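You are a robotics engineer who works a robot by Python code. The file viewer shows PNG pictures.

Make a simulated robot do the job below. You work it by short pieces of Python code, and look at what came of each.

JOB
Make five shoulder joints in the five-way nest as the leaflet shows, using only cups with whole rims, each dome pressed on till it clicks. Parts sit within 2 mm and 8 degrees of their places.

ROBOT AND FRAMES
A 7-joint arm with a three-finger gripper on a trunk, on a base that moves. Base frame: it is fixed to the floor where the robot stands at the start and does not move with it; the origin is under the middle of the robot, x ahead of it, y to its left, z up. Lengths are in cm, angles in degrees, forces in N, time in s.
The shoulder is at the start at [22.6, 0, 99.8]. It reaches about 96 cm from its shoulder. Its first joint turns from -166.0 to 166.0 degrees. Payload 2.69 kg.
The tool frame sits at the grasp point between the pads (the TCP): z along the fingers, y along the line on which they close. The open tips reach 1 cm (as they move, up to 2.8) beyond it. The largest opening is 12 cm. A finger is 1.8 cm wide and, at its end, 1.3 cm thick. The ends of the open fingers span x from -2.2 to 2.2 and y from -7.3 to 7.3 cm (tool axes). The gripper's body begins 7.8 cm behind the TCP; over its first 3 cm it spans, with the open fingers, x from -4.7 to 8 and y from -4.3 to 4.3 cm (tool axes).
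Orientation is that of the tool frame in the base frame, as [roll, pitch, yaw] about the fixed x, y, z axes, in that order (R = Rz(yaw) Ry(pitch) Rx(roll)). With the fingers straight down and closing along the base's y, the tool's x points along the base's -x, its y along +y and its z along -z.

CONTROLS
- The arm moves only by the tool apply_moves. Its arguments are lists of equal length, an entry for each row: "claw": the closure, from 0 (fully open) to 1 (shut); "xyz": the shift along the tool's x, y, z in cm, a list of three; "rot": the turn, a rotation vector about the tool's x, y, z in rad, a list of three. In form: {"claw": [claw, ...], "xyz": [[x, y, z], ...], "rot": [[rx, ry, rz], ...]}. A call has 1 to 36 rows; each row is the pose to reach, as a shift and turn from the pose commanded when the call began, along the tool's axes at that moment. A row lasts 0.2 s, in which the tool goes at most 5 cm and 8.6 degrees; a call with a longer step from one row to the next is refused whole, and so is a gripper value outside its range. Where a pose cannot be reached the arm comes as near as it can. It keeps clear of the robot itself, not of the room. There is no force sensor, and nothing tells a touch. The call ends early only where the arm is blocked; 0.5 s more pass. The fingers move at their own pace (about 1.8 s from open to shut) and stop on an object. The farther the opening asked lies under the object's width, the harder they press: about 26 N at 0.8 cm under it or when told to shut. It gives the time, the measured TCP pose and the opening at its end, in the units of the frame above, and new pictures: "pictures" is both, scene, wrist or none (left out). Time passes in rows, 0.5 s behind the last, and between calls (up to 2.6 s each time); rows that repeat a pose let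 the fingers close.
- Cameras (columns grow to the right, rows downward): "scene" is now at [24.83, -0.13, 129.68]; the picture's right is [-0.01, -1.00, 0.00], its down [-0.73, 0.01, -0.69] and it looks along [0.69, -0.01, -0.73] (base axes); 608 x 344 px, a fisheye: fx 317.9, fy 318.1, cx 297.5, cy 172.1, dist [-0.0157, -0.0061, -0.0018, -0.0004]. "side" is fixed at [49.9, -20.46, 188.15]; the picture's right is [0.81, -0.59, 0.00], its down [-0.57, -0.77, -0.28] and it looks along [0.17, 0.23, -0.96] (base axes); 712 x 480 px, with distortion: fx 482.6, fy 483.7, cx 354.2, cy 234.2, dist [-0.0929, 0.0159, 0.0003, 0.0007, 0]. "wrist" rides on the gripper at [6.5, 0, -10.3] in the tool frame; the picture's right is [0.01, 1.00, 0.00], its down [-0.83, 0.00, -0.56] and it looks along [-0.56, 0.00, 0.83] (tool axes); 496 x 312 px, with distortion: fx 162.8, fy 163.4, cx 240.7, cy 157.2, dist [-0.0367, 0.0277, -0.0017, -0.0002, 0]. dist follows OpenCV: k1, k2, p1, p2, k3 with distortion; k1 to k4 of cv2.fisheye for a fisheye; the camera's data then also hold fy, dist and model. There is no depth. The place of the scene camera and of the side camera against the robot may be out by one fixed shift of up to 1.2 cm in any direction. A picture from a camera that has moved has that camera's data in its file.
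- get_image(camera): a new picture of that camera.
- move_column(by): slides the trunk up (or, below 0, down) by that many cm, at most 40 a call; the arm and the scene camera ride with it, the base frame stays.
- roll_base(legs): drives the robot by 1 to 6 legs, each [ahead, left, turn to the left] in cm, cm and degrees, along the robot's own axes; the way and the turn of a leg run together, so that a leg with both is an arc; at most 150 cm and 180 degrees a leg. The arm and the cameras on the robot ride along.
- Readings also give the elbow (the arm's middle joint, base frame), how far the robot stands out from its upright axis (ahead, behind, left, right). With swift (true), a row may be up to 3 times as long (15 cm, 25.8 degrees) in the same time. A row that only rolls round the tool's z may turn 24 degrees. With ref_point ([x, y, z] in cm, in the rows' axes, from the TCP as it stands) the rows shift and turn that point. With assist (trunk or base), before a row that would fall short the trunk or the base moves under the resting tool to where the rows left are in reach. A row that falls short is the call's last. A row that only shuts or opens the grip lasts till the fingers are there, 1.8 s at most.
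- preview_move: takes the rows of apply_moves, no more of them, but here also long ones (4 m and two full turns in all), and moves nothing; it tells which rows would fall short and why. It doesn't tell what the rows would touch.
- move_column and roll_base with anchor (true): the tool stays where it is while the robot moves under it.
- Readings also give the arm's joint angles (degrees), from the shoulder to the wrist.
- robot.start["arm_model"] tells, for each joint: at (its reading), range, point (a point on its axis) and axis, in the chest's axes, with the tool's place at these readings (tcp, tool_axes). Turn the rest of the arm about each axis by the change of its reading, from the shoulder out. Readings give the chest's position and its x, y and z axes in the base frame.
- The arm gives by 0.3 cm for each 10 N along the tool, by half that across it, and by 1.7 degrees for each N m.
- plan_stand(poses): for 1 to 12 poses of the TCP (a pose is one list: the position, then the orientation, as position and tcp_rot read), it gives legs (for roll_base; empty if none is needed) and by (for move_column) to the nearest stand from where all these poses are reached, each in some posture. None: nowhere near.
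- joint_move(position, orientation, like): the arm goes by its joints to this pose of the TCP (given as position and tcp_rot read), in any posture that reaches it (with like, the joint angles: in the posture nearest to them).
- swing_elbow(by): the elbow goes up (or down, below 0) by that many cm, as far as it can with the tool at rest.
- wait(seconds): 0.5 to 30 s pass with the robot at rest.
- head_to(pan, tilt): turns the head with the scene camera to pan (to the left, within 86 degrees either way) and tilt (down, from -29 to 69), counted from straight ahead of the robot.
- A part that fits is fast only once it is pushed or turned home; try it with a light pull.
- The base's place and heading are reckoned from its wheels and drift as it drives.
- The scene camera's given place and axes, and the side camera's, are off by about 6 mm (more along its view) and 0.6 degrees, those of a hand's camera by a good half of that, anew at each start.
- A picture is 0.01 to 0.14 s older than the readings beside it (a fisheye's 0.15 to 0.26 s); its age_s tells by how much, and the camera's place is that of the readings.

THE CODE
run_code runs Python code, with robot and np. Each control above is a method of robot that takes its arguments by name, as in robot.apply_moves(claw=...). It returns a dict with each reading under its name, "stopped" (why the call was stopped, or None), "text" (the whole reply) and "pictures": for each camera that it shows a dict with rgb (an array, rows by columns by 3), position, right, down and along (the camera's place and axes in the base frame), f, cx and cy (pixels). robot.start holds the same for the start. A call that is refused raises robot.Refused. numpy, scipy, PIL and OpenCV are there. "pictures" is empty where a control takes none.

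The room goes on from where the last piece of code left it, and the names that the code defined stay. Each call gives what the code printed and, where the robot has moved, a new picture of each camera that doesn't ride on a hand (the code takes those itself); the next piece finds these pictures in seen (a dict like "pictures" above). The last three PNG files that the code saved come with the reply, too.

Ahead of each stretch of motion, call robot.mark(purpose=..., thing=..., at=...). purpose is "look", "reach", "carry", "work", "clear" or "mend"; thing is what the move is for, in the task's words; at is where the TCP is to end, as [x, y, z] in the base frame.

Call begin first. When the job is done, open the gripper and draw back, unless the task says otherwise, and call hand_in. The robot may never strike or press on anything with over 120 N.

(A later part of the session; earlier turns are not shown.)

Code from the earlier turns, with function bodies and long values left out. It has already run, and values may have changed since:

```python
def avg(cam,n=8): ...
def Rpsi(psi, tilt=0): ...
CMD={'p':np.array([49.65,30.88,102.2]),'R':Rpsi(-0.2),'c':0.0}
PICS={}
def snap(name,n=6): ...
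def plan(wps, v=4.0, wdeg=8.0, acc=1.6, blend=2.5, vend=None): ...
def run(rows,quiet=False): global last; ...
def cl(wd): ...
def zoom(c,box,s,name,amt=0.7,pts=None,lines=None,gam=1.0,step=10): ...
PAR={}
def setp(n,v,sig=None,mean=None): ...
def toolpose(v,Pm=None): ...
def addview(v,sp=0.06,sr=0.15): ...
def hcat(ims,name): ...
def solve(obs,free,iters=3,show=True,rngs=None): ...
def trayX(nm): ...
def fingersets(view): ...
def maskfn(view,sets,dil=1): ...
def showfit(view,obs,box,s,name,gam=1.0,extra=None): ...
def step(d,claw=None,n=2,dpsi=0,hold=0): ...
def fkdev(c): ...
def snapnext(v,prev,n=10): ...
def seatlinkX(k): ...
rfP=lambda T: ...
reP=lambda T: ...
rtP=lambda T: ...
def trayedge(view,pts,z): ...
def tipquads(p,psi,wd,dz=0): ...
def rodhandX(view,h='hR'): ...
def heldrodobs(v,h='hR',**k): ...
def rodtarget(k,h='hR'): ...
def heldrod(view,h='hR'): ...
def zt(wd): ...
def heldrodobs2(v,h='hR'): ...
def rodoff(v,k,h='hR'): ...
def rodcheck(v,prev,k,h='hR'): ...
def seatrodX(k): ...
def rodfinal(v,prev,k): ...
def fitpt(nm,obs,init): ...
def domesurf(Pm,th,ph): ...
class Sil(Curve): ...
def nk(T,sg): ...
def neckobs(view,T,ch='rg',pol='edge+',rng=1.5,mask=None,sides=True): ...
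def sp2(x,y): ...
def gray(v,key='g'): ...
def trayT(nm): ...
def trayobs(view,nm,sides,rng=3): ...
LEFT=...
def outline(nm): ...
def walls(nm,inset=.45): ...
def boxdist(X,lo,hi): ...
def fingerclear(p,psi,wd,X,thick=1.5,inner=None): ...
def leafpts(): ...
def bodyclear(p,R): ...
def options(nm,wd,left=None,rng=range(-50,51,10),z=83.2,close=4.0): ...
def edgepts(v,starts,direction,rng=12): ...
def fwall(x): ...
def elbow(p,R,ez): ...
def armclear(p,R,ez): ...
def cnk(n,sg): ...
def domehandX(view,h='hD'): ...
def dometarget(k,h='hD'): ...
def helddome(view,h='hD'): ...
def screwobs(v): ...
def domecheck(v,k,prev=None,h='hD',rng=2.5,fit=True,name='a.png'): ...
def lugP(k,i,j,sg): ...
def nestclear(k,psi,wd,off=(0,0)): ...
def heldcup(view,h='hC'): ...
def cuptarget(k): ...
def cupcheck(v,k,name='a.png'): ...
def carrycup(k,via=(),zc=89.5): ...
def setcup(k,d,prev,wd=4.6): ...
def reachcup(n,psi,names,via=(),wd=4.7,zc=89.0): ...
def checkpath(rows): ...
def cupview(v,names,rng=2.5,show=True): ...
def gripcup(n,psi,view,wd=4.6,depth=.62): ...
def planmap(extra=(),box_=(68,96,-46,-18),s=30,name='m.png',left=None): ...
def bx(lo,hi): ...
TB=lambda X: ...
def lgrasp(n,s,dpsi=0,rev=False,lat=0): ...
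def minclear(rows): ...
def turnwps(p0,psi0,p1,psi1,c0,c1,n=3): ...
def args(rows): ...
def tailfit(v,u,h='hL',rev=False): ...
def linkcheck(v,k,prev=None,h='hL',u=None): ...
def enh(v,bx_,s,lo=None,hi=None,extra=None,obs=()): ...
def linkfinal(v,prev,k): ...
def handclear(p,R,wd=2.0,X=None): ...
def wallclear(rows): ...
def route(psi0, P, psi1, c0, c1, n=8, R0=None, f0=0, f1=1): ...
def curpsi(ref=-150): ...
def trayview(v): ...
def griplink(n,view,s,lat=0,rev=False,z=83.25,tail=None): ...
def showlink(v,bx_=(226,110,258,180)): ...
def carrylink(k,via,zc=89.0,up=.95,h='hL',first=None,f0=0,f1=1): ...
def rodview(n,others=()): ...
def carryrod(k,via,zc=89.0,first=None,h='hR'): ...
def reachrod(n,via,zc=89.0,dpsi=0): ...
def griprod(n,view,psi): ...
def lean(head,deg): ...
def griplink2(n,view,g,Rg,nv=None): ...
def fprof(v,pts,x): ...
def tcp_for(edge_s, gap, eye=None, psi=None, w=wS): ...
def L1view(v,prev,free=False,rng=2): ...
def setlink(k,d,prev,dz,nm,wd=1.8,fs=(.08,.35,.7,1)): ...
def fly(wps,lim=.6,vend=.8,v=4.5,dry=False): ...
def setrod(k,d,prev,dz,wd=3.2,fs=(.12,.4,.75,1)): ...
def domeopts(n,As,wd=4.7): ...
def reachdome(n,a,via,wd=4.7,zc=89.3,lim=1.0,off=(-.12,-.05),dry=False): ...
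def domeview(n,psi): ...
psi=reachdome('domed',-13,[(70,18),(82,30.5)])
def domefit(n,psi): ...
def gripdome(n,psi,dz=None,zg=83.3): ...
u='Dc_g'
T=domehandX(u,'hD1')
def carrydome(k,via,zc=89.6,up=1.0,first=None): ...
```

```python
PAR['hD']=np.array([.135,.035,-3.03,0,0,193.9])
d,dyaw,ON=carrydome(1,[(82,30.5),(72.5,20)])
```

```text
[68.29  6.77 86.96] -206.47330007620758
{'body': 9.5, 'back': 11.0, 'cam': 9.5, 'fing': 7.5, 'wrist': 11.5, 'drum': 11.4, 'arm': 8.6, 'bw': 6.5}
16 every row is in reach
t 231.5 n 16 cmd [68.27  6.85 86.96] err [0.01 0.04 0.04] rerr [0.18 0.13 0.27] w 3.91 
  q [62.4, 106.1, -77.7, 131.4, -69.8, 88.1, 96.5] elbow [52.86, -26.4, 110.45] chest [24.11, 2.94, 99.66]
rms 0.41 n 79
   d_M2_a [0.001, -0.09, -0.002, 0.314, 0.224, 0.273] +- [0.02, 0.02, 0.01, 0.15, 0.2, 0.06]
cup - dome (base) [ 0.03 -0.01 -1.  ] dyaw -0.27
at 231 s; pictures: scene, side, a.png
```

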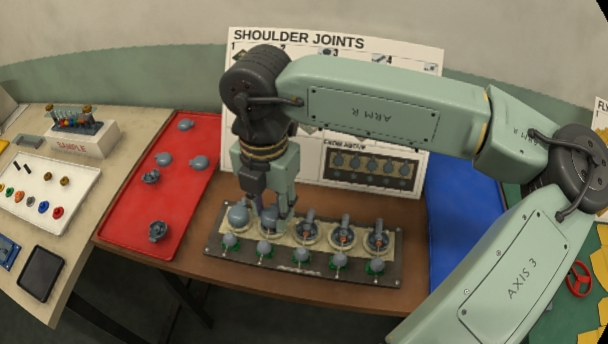

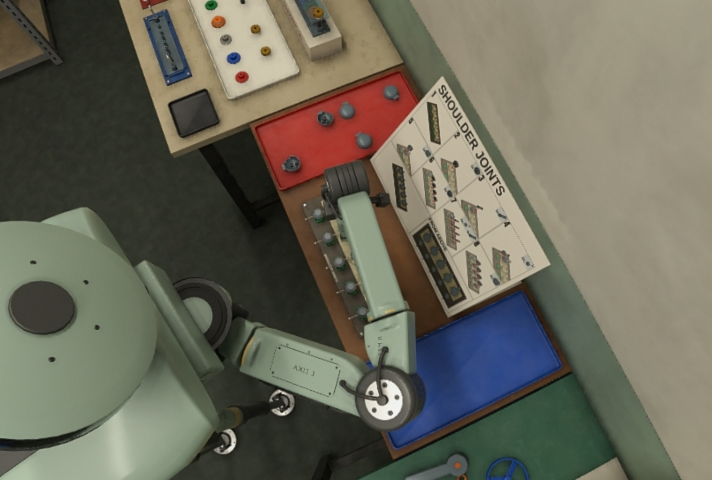

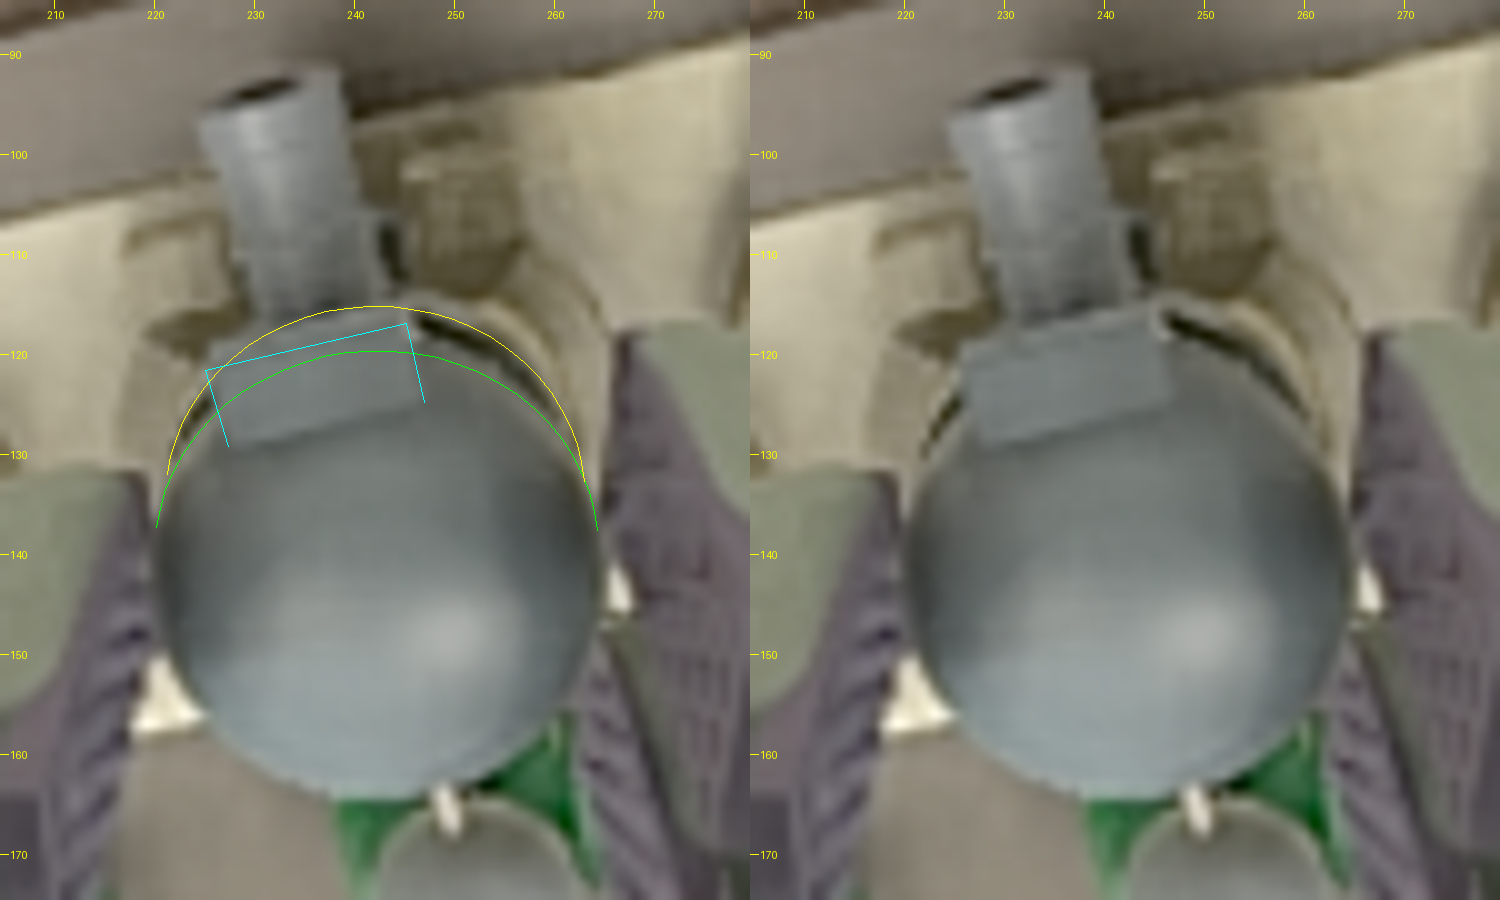

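```python
step([.7*d[0],.7*d[1],-.58],n=3,dpsi=-.2)
d,dyaw,ON=domecheck('M2_b',1,'M2_a')
```

```text
t 232.6 n 3 cmd [68.29  6.85 86.38] err [-0.03  0.1  -0.06] rerr [ 0.04  0.09 -0.03] w 3.91 
  q [62.2, 105.9, -78.7, 131.6, -70.6, 87.5, 97.1] elbow [52.98, -25.97, 110.14] chest [24.11, 2.93, 99.66]
rms 0.49 n 73
   d_M2_b [0.065, -0.011, -0.041, 0.25, 0.272, -0.042] +- [0.01, 0.01, 0.01, 0.09, 0.1, 0.05]
cup - dome (base) [-0.05 -0.08 -0.38] dyaw 0.24
at 233 s; pictures: scene, side, a.png
```

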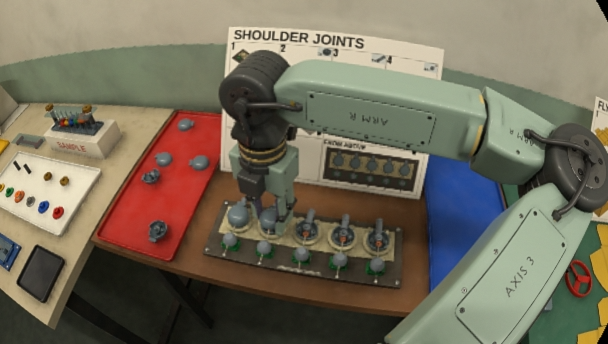

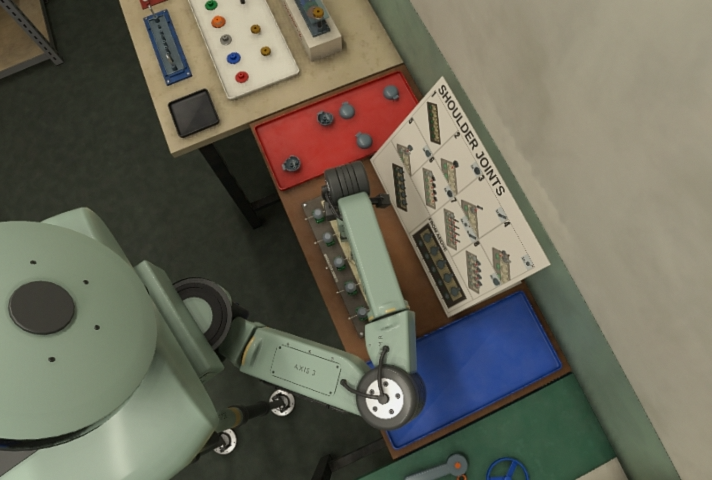

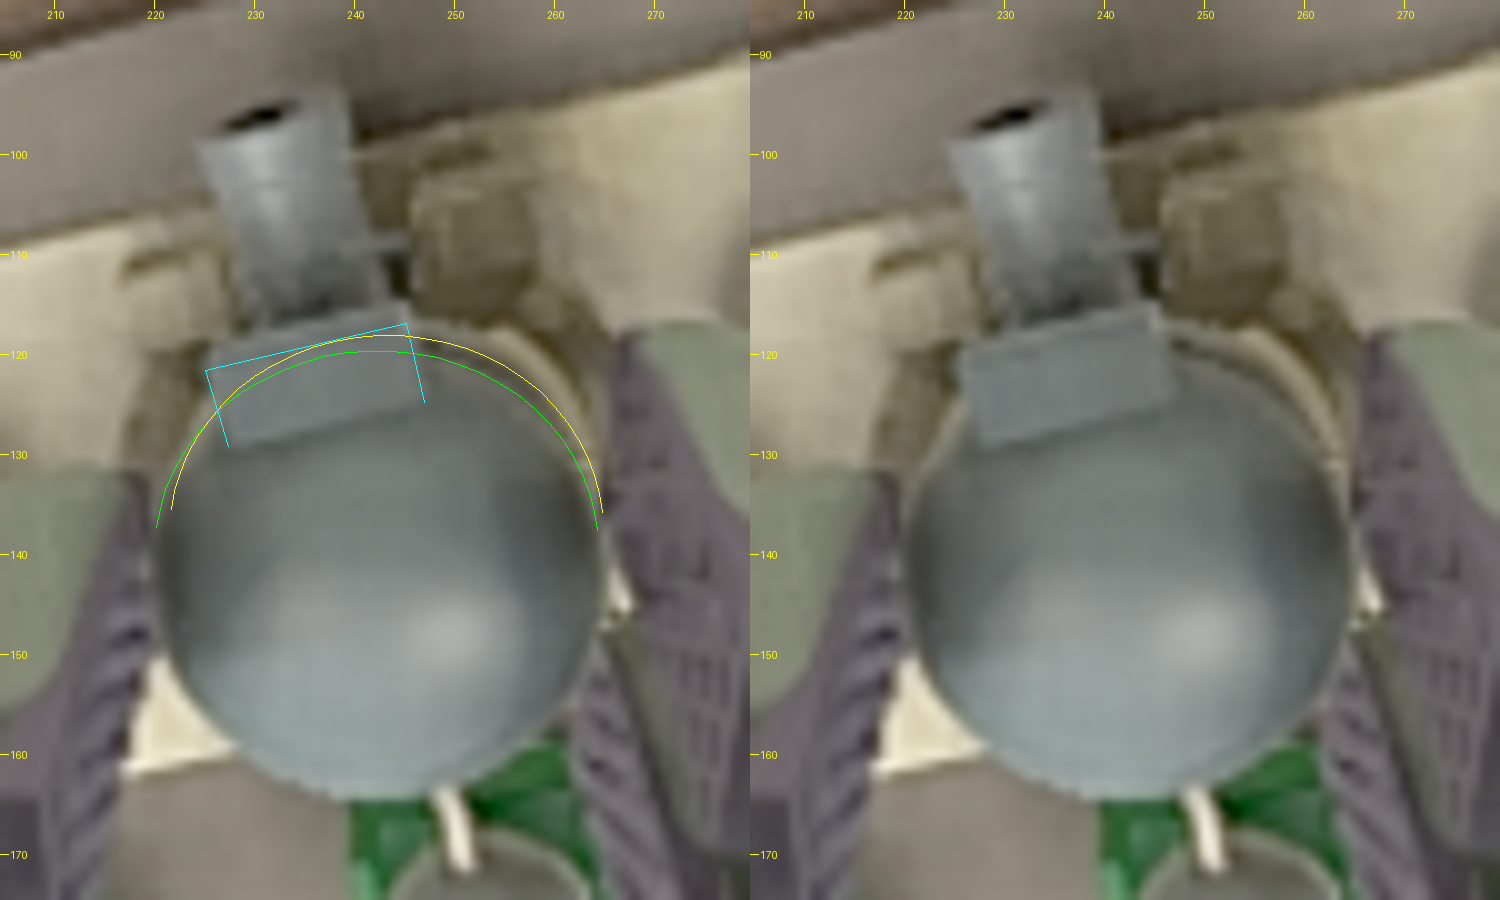

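```python
p=CMD['p']+[.7*d[0],.8*d[1],0]; run([(p+[0,0,-.3*f],CMD['R'],CMD['c']) for f in(.15,.55,1)])
d,dyaw,ON=domecheck('M2_c',1,'M2_b')
```

```text
t 233.6 n 3 cmd [68.25  6.78 86.08] err [-0.03  0.11  0.02] rerr [ 0.04  0.09 -0.03] w 3.91 
  q [62.4, 105.7, -79.0, 131.9, -70.9, 87.3, 97.1] elbow [52.97, -26.33, 109.9] chest [24.12, 2.94, 99.66]
rms 0.25 n 73
   d_M2_c [0.041, -0.039, -0.035, 0.296, 0.349, -0.042] +- [0.01, 0.01, 0.01, 0.08, 0.1, 0.05]
cup - dome (base) [ 0.01  0.01 -0.09] dyaw 0.24
at 234 s; pictures: scene, side, a.png
```

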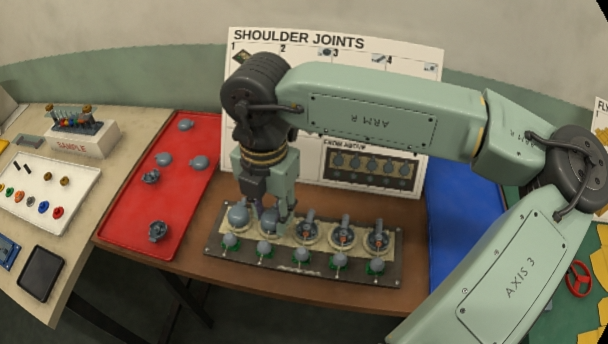

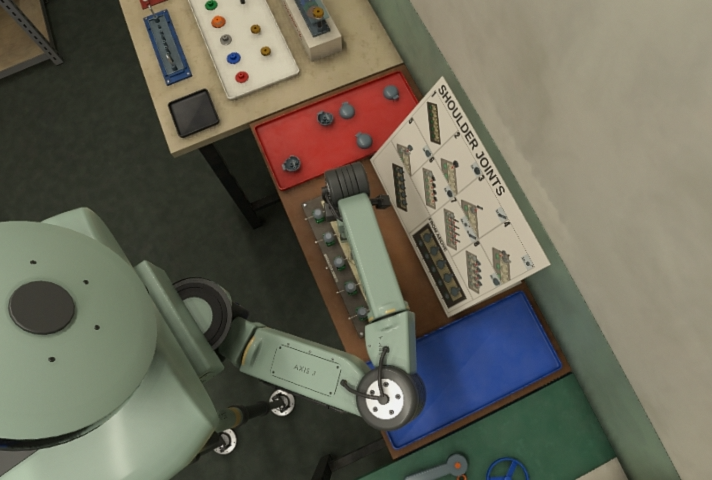

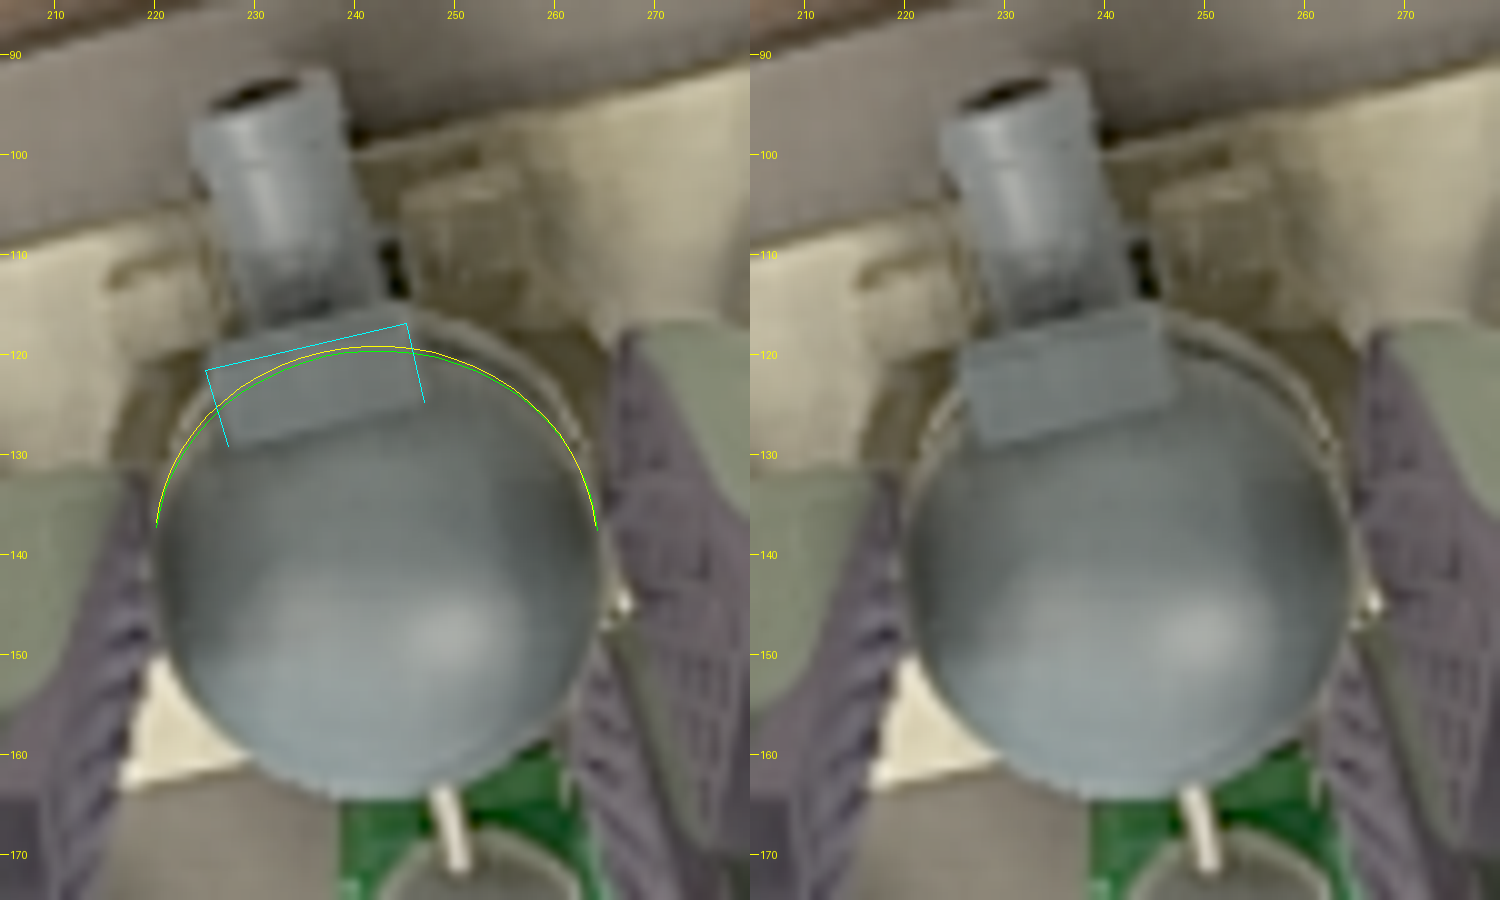

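```python
def strip(names,bx_=(212,86,272,182),s=6,name='a.png',gam=.7):
    return hcat([zoom(PICS[n],bx_,s,None,gam=gam) for n in names],name)
PICS['M2_c']['rgb']=(PICS['M2_c']['rgb']+2*avg('wrist',20)['rgb'])/3
strip(['M1_a','M1_b','M1_c','M1_d','M1_e'],bx_=(205,86,270,190),s=5,name='a.png')
strip(['M2_a','M2_b','M2_c'],bx_=(205,86,275,200),s=7,name='b.png')
zoom(PICS['M2_c'],(0,0,496,312),3,'c.png',gam=.8)
```

```text
at 234 s; pictures: a.png, b.png, c.png
```

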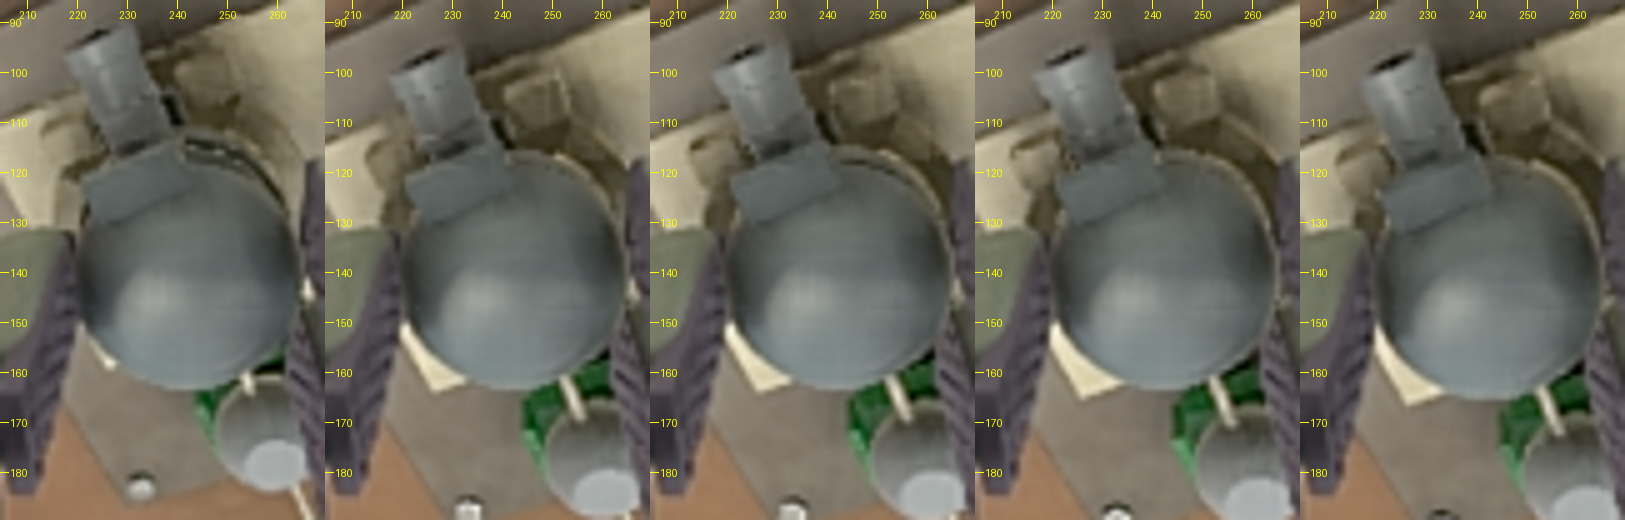

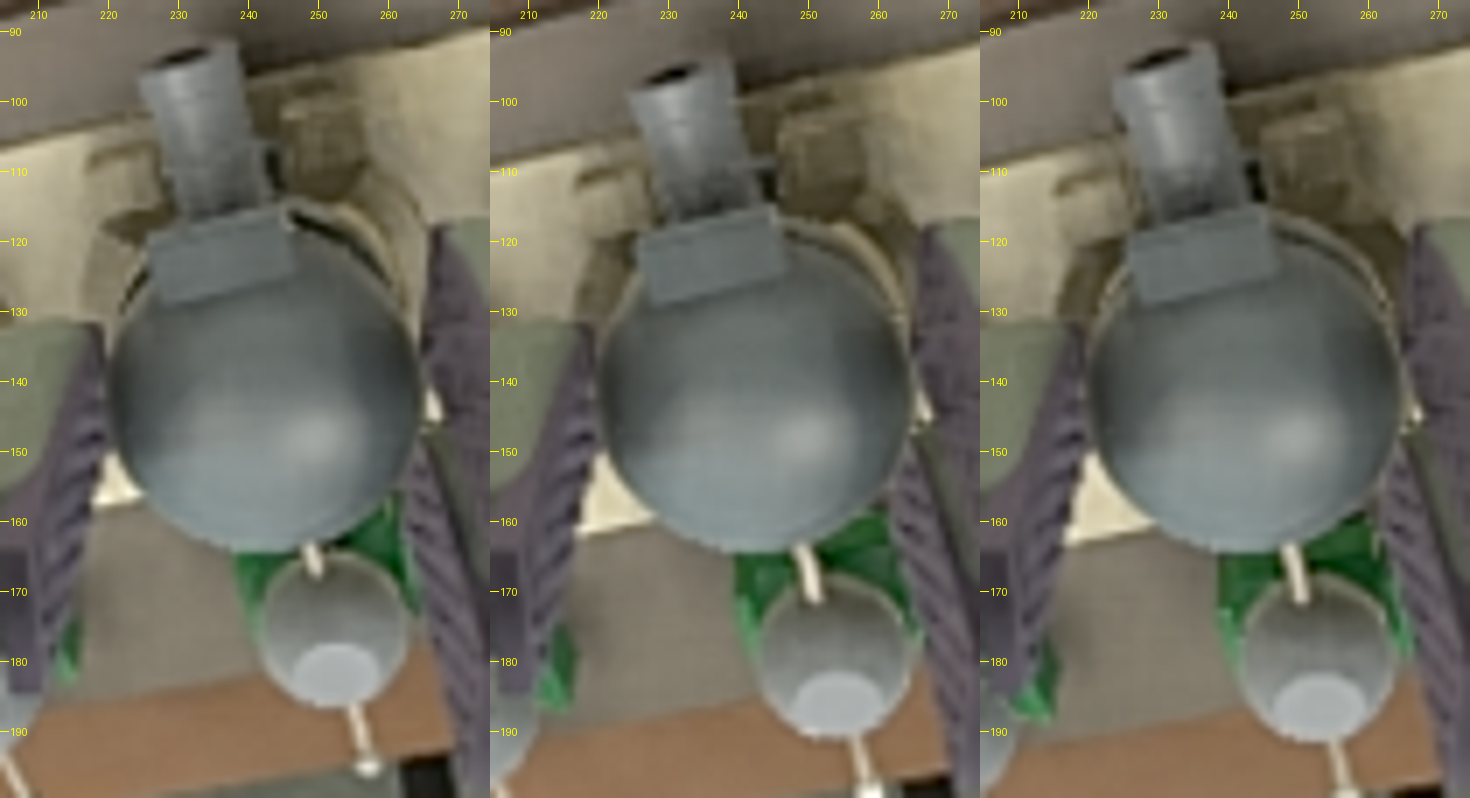

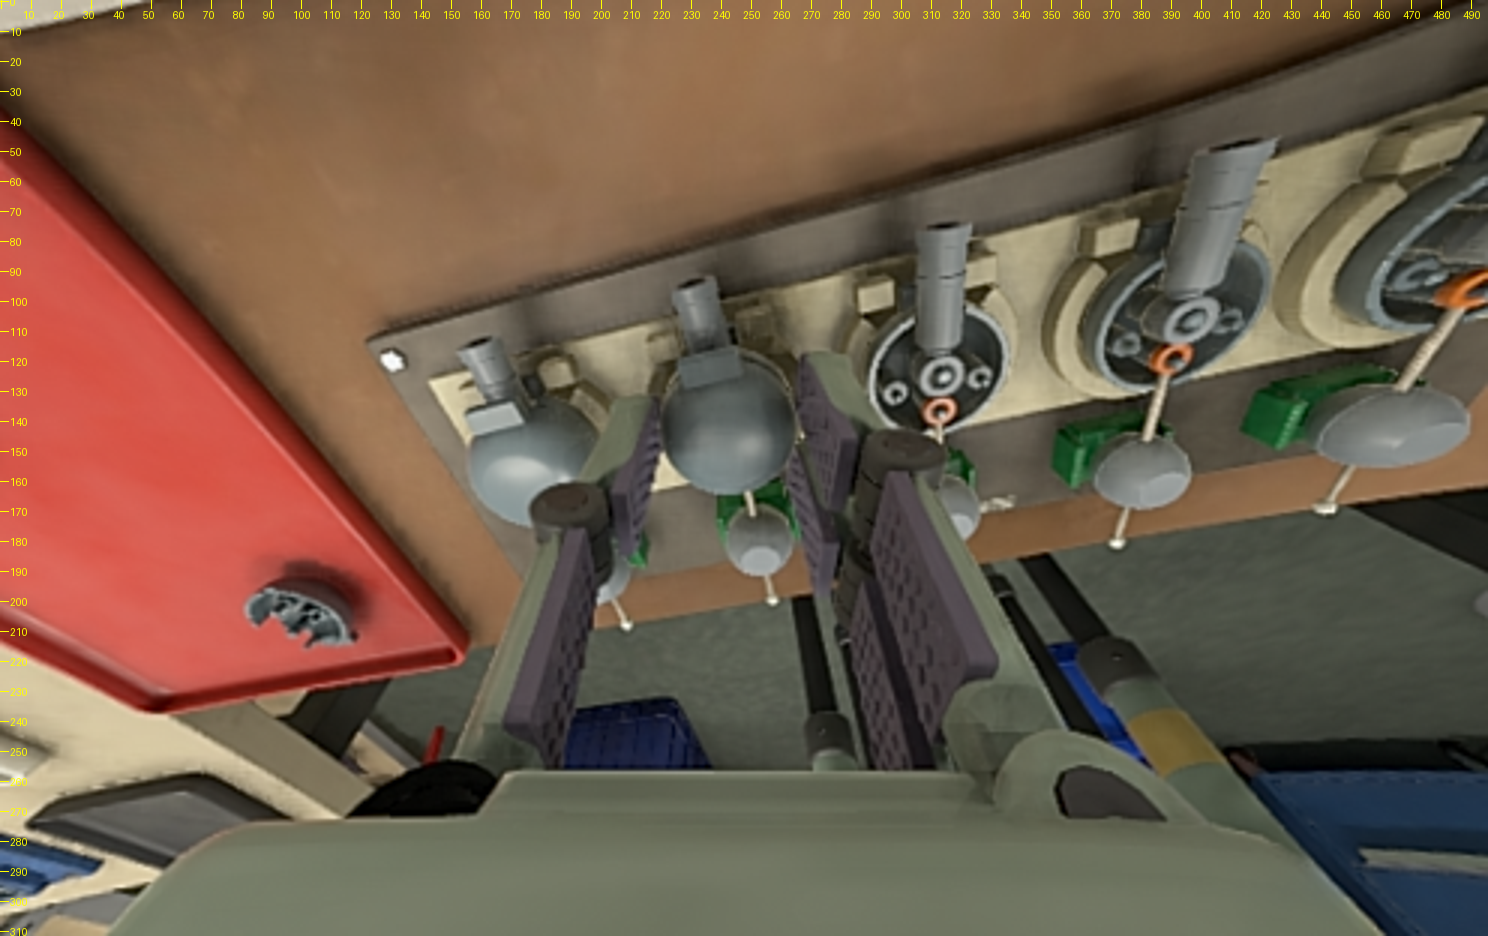

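```python
robot.mark(purpose='work',thing='press the dome on till it clicks',at=[float(x) for x in CMD['p']-[0,0,.2]])
p=CMD['p'].copy(); run([(p+[0,0,-.45*f],CMD['R'],CMD['c']) for f in(.25,.5,.75,1,1)])
d,dyaw,ON=domecheck('M2_d',1,'M2_c'); print(toolpose('M2_d')[0])
strip(['M2_b','M2_c','M2_d'],bx_=(205,86,275,200),s=7,name='b.png')
```

```text
t 234.7 n 5 cmd [68.25  6.78 85.63] err [-0.01  0.12  0.28] rerr [ 0.   -0.   -0.03] w 3.91 
  q [62.3, 105.6, -79.4, 132.0, -71.4, 87.1, 97.2] elbow [53.46, -25.92, 110.06] chest [24.1, 2.93, 99.67]
rms 0.28 n 72
   d_M2_d [0.055, -0.059, 0.171, 0.241, 0.257, -0.059] +- [0.01, 0.01, 0.01, 0.08, 0.1, 0.05]
cup - dome (base) [-0.01  0.03  0.16] dyaw 0.26
[68.31  6.73 85.8 ]
at 235 s; pictures: scene, side, a.png, b.png
```

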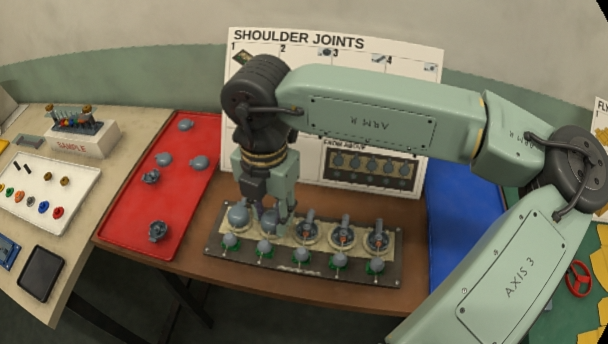

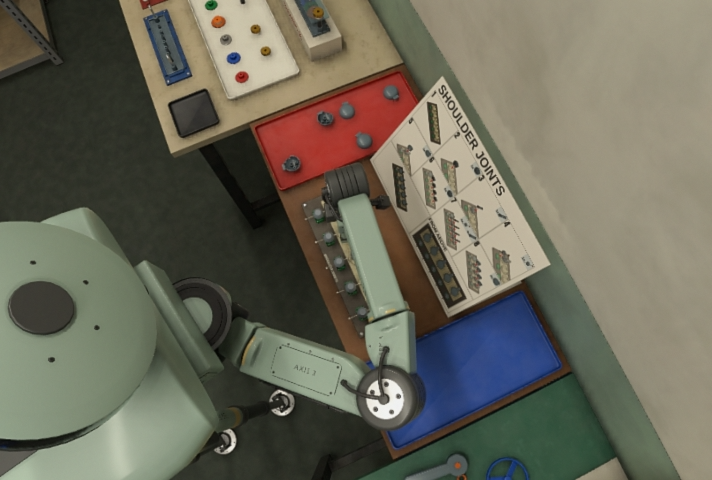

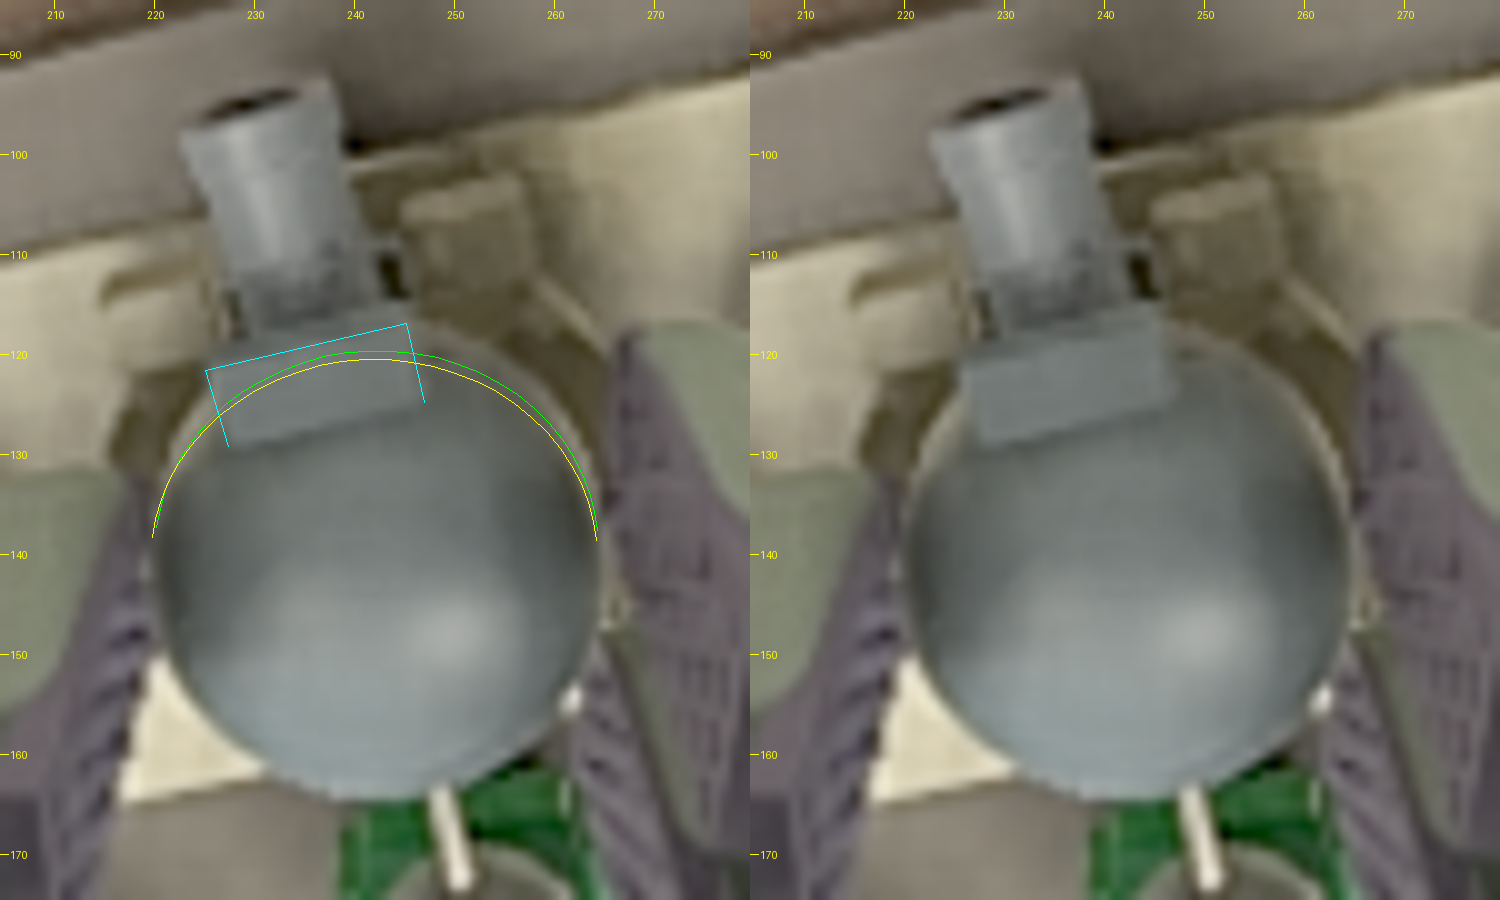

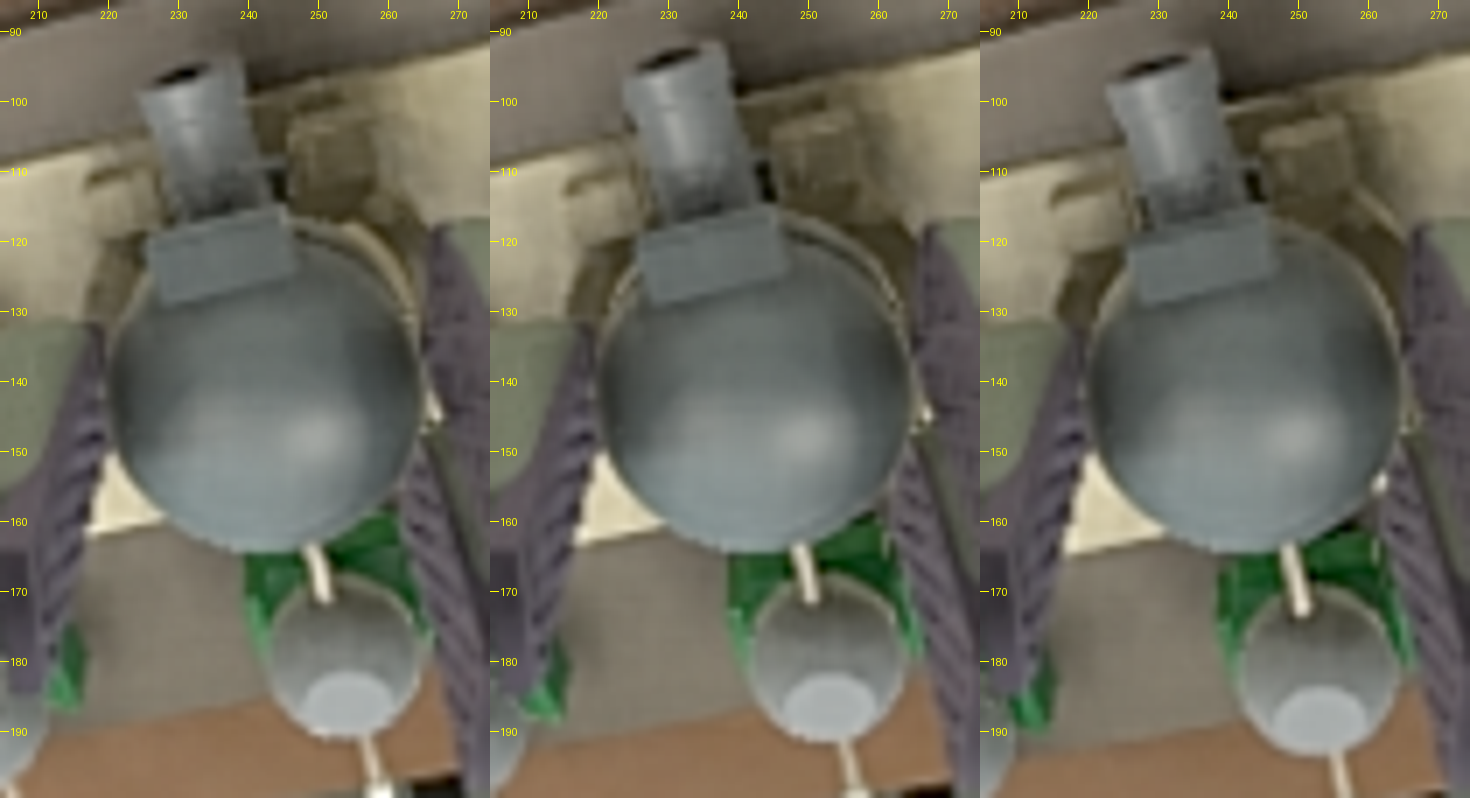

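```python
import inspect
for n in ['M1_a','M1_b','M1_c','M1_d','M1_e','M1_f','M1_g','M1_h','M2_a','M2_b','M2_c','M2_d']:
    c=PICS[n]; print(n,'cmd',np.round(c['cmd_p'],2),'meas',np.round(c['meas_p'],2),'w',c['width'],'true',np.round(toolpose(n)[0],2) if 'd_'+n in PAR else None)
strip(['M1_c','M1_d','M1_e','M1_f','M1_g'],s=5,name='a.png'); strip(['M2_a','M2_b','M2_c','M2_d'],s=5,name='b.png')
```

```text
M1_a cmd [69.47 12.92 86.82] meas [69.42 13.01 86.79] w 3.85 true [69.38 12.91 86.81]
M1_b cmd [69.58 12.89 86.27] meas [69.49 12.91 86.36] w 3.85 true [69.61 12.82 86.22]
M1_c cmd [69.49 12.92 86.02] meas [69.5  12.92 86.13] w 3.85 true [69.49 12.91 86.01]
M1_d cmd [69.49 12.9  85.52] meas [69.38 13.02 85.9 ] w 3.85 true [69.44 12.9  85.79]
M1_e cmd [69.57 12.87 85.02] meas [69.55 12.76 85.62] w 3.85 true [69.52 12.89 85.59]
M1_f cmd [69.5  12.89 85.93] meas [69.5  12.99 86.  ] w 3.85 true [69.52 12.91 85.89]
M1_g cmd [69.5  12.89 86.38] meas [69.41 12.97 86.32] w 3.85 true [69.49 12.91 86.29]
M1_h cmd [69.5  12.85 85.82] meas [69.57 12.96 85.8 ] w 4.78 true [69.56 12.85 85.77]
M2_a cmd [68.27  6.85 86.96] meas [68.28  6.89 87.  ] w 3.91 true [68.27  6.76 86.96]
M2_b cmd [68.29  6.85 86.38] meas [68.26  6.95 86.32] w 3.91 true [68.35  6.84 86.34]
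M2_c cmd [68.25  6.78 86.08] meas [68.22  6.89 86.1 ] w 3.91 true [68.29  6.74 86.04]
M2_d cmd [68.25  6.78 85.63] meas [68.24  6.9  85.91] w 3.91 true [68.31  6.73 85.8 ]
at 235 s; pictures: a.png, b.png
```

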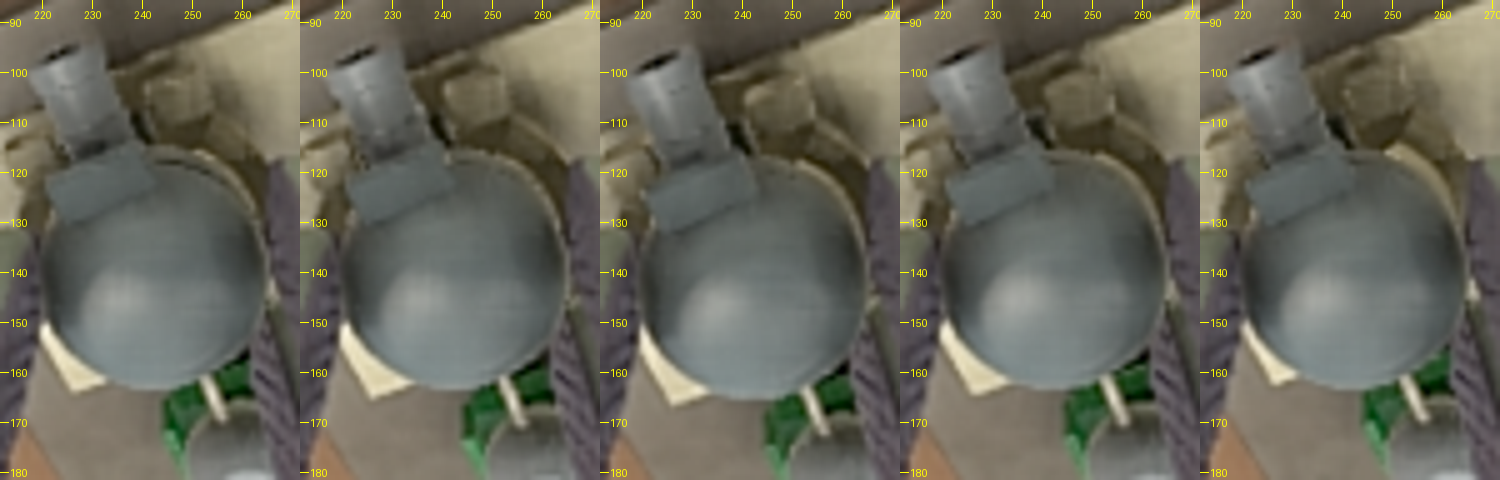

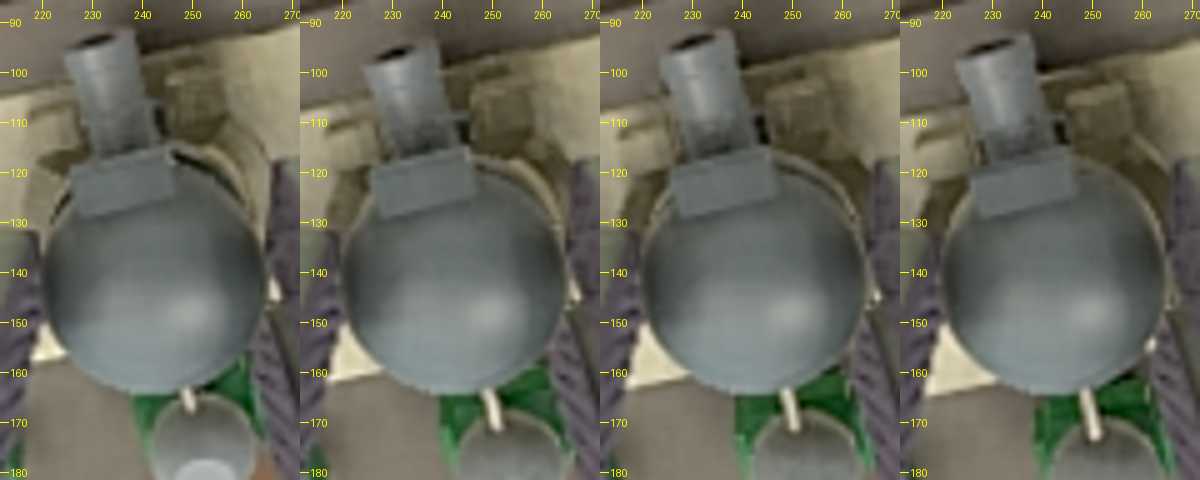

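```python
robot.mark(purpose='work',thing='press dome onto cup 2 till it clicks',at=[68.25,6.78,85.7])
step([-.02,0,-.25],n=1)
d,dy,ON=domecheck('M2_e',1,'M2_d'); print(toolpose('M2_e')[0]); strip(['M2_c','M2_d','M2_e'],s=6,name='b.png')
```

```text
t 235.2 n 1 cmd [68.23  6.78 85.38] err [-0.01  0.17  0.49] rerr [ 0.18 -0.09 -0.13] w 3.91 
  q [62.1, 105.6, -79.6, 132.0, -71.5, 87.0, 97.4] elbow [53.36, -26.08, 110.06] chest [24.07, 2.84, 99.7]
rms 0.31 n 71
   d_M2_e [0.062, -0.014, 0.378, 0.262, 0.322, -0.149] +- [0.01, 0.01, 0.01, 0.09, 0.1, 0.05]
cup - dome (base) [ 0.01 -0.01  0.2 ] dyaw 0.35
[68.29  6.77 85.76]
at 235 s; pictures: scene, side, a.png, b.png
```

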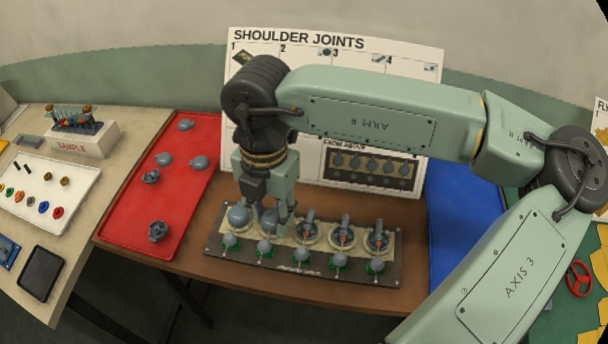

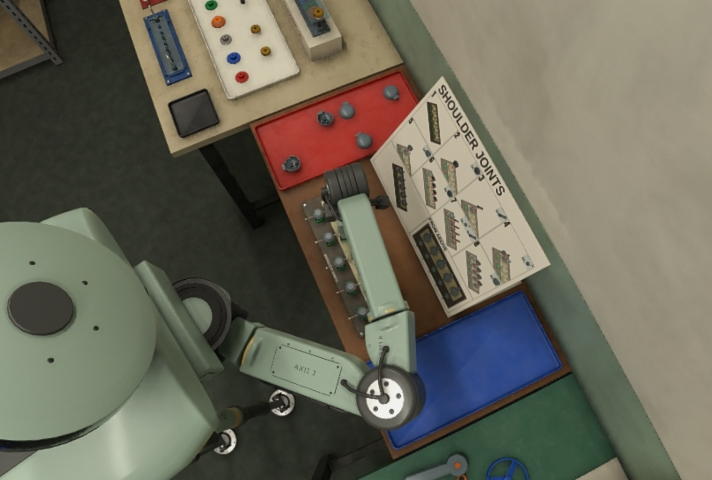

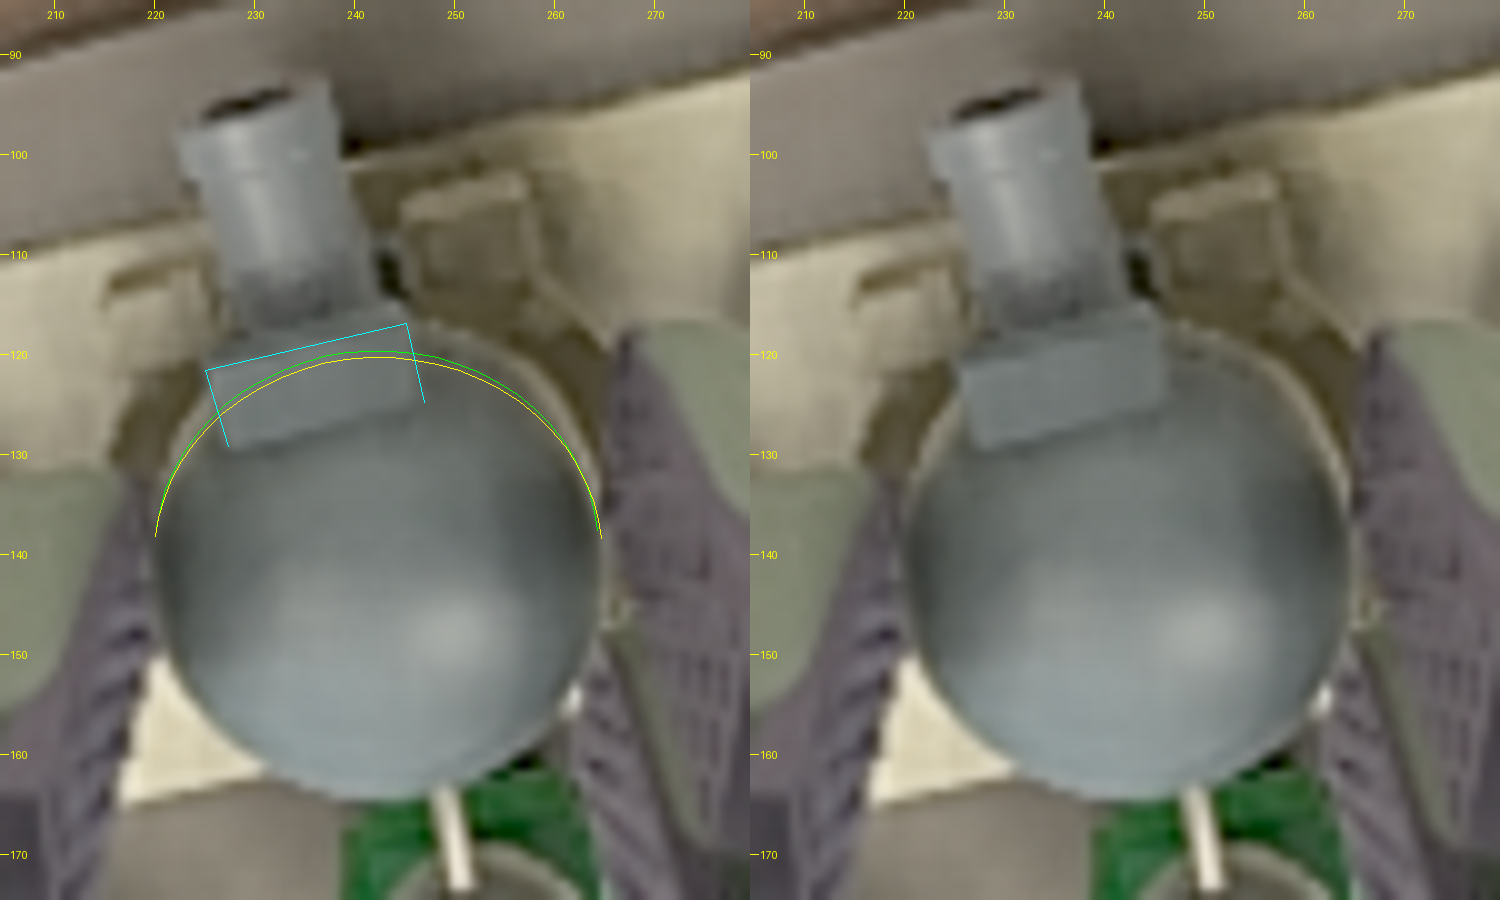

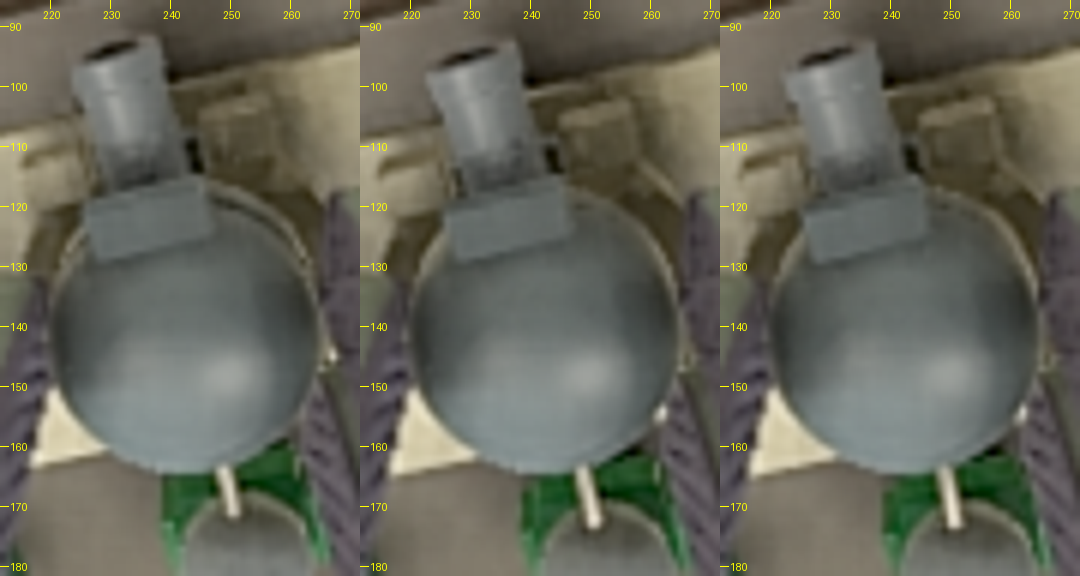

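```python
robot.mark(purpose='work',thing='light pull to try dome 2',at=[68.2,6.8,86.25])
step([-.02,0.02,.88],n=2)
d,dy,ON=domecheck('M2_f',1,'M2_c'); print(toolpose('M2_f')[0]); strip(['M2_b','M2_e','M2_f'],s=7,name='b.png')
```

```text
t 236.0 n 2 cmd [68.21  6.8  86.26] err [-0.01  0.13 -0.08] rerr [ 0.18  0.13 -0.03] w 3.91 
  q [62.3, 105.9, -78.9, 131.9, -70.8, 87.3, 97.2] elbow [53.15, -26.0, 110.15] chest [24.13, 2.93, 99.67]
rms 0.31 n 72
   d_M2_f [0.077, 0.006, -0.135, 0.23, 0.292, -0.003] +- [0.01, 0.01, 0.01, 0.09, 0.1, 0.05]
cup - dome (base) [ 0.01 -0.05 -0.17] dyaw 0.2
[68.29  6.81 86.12]
at 236 s; pictures: scene, side, a.png, b.png
```

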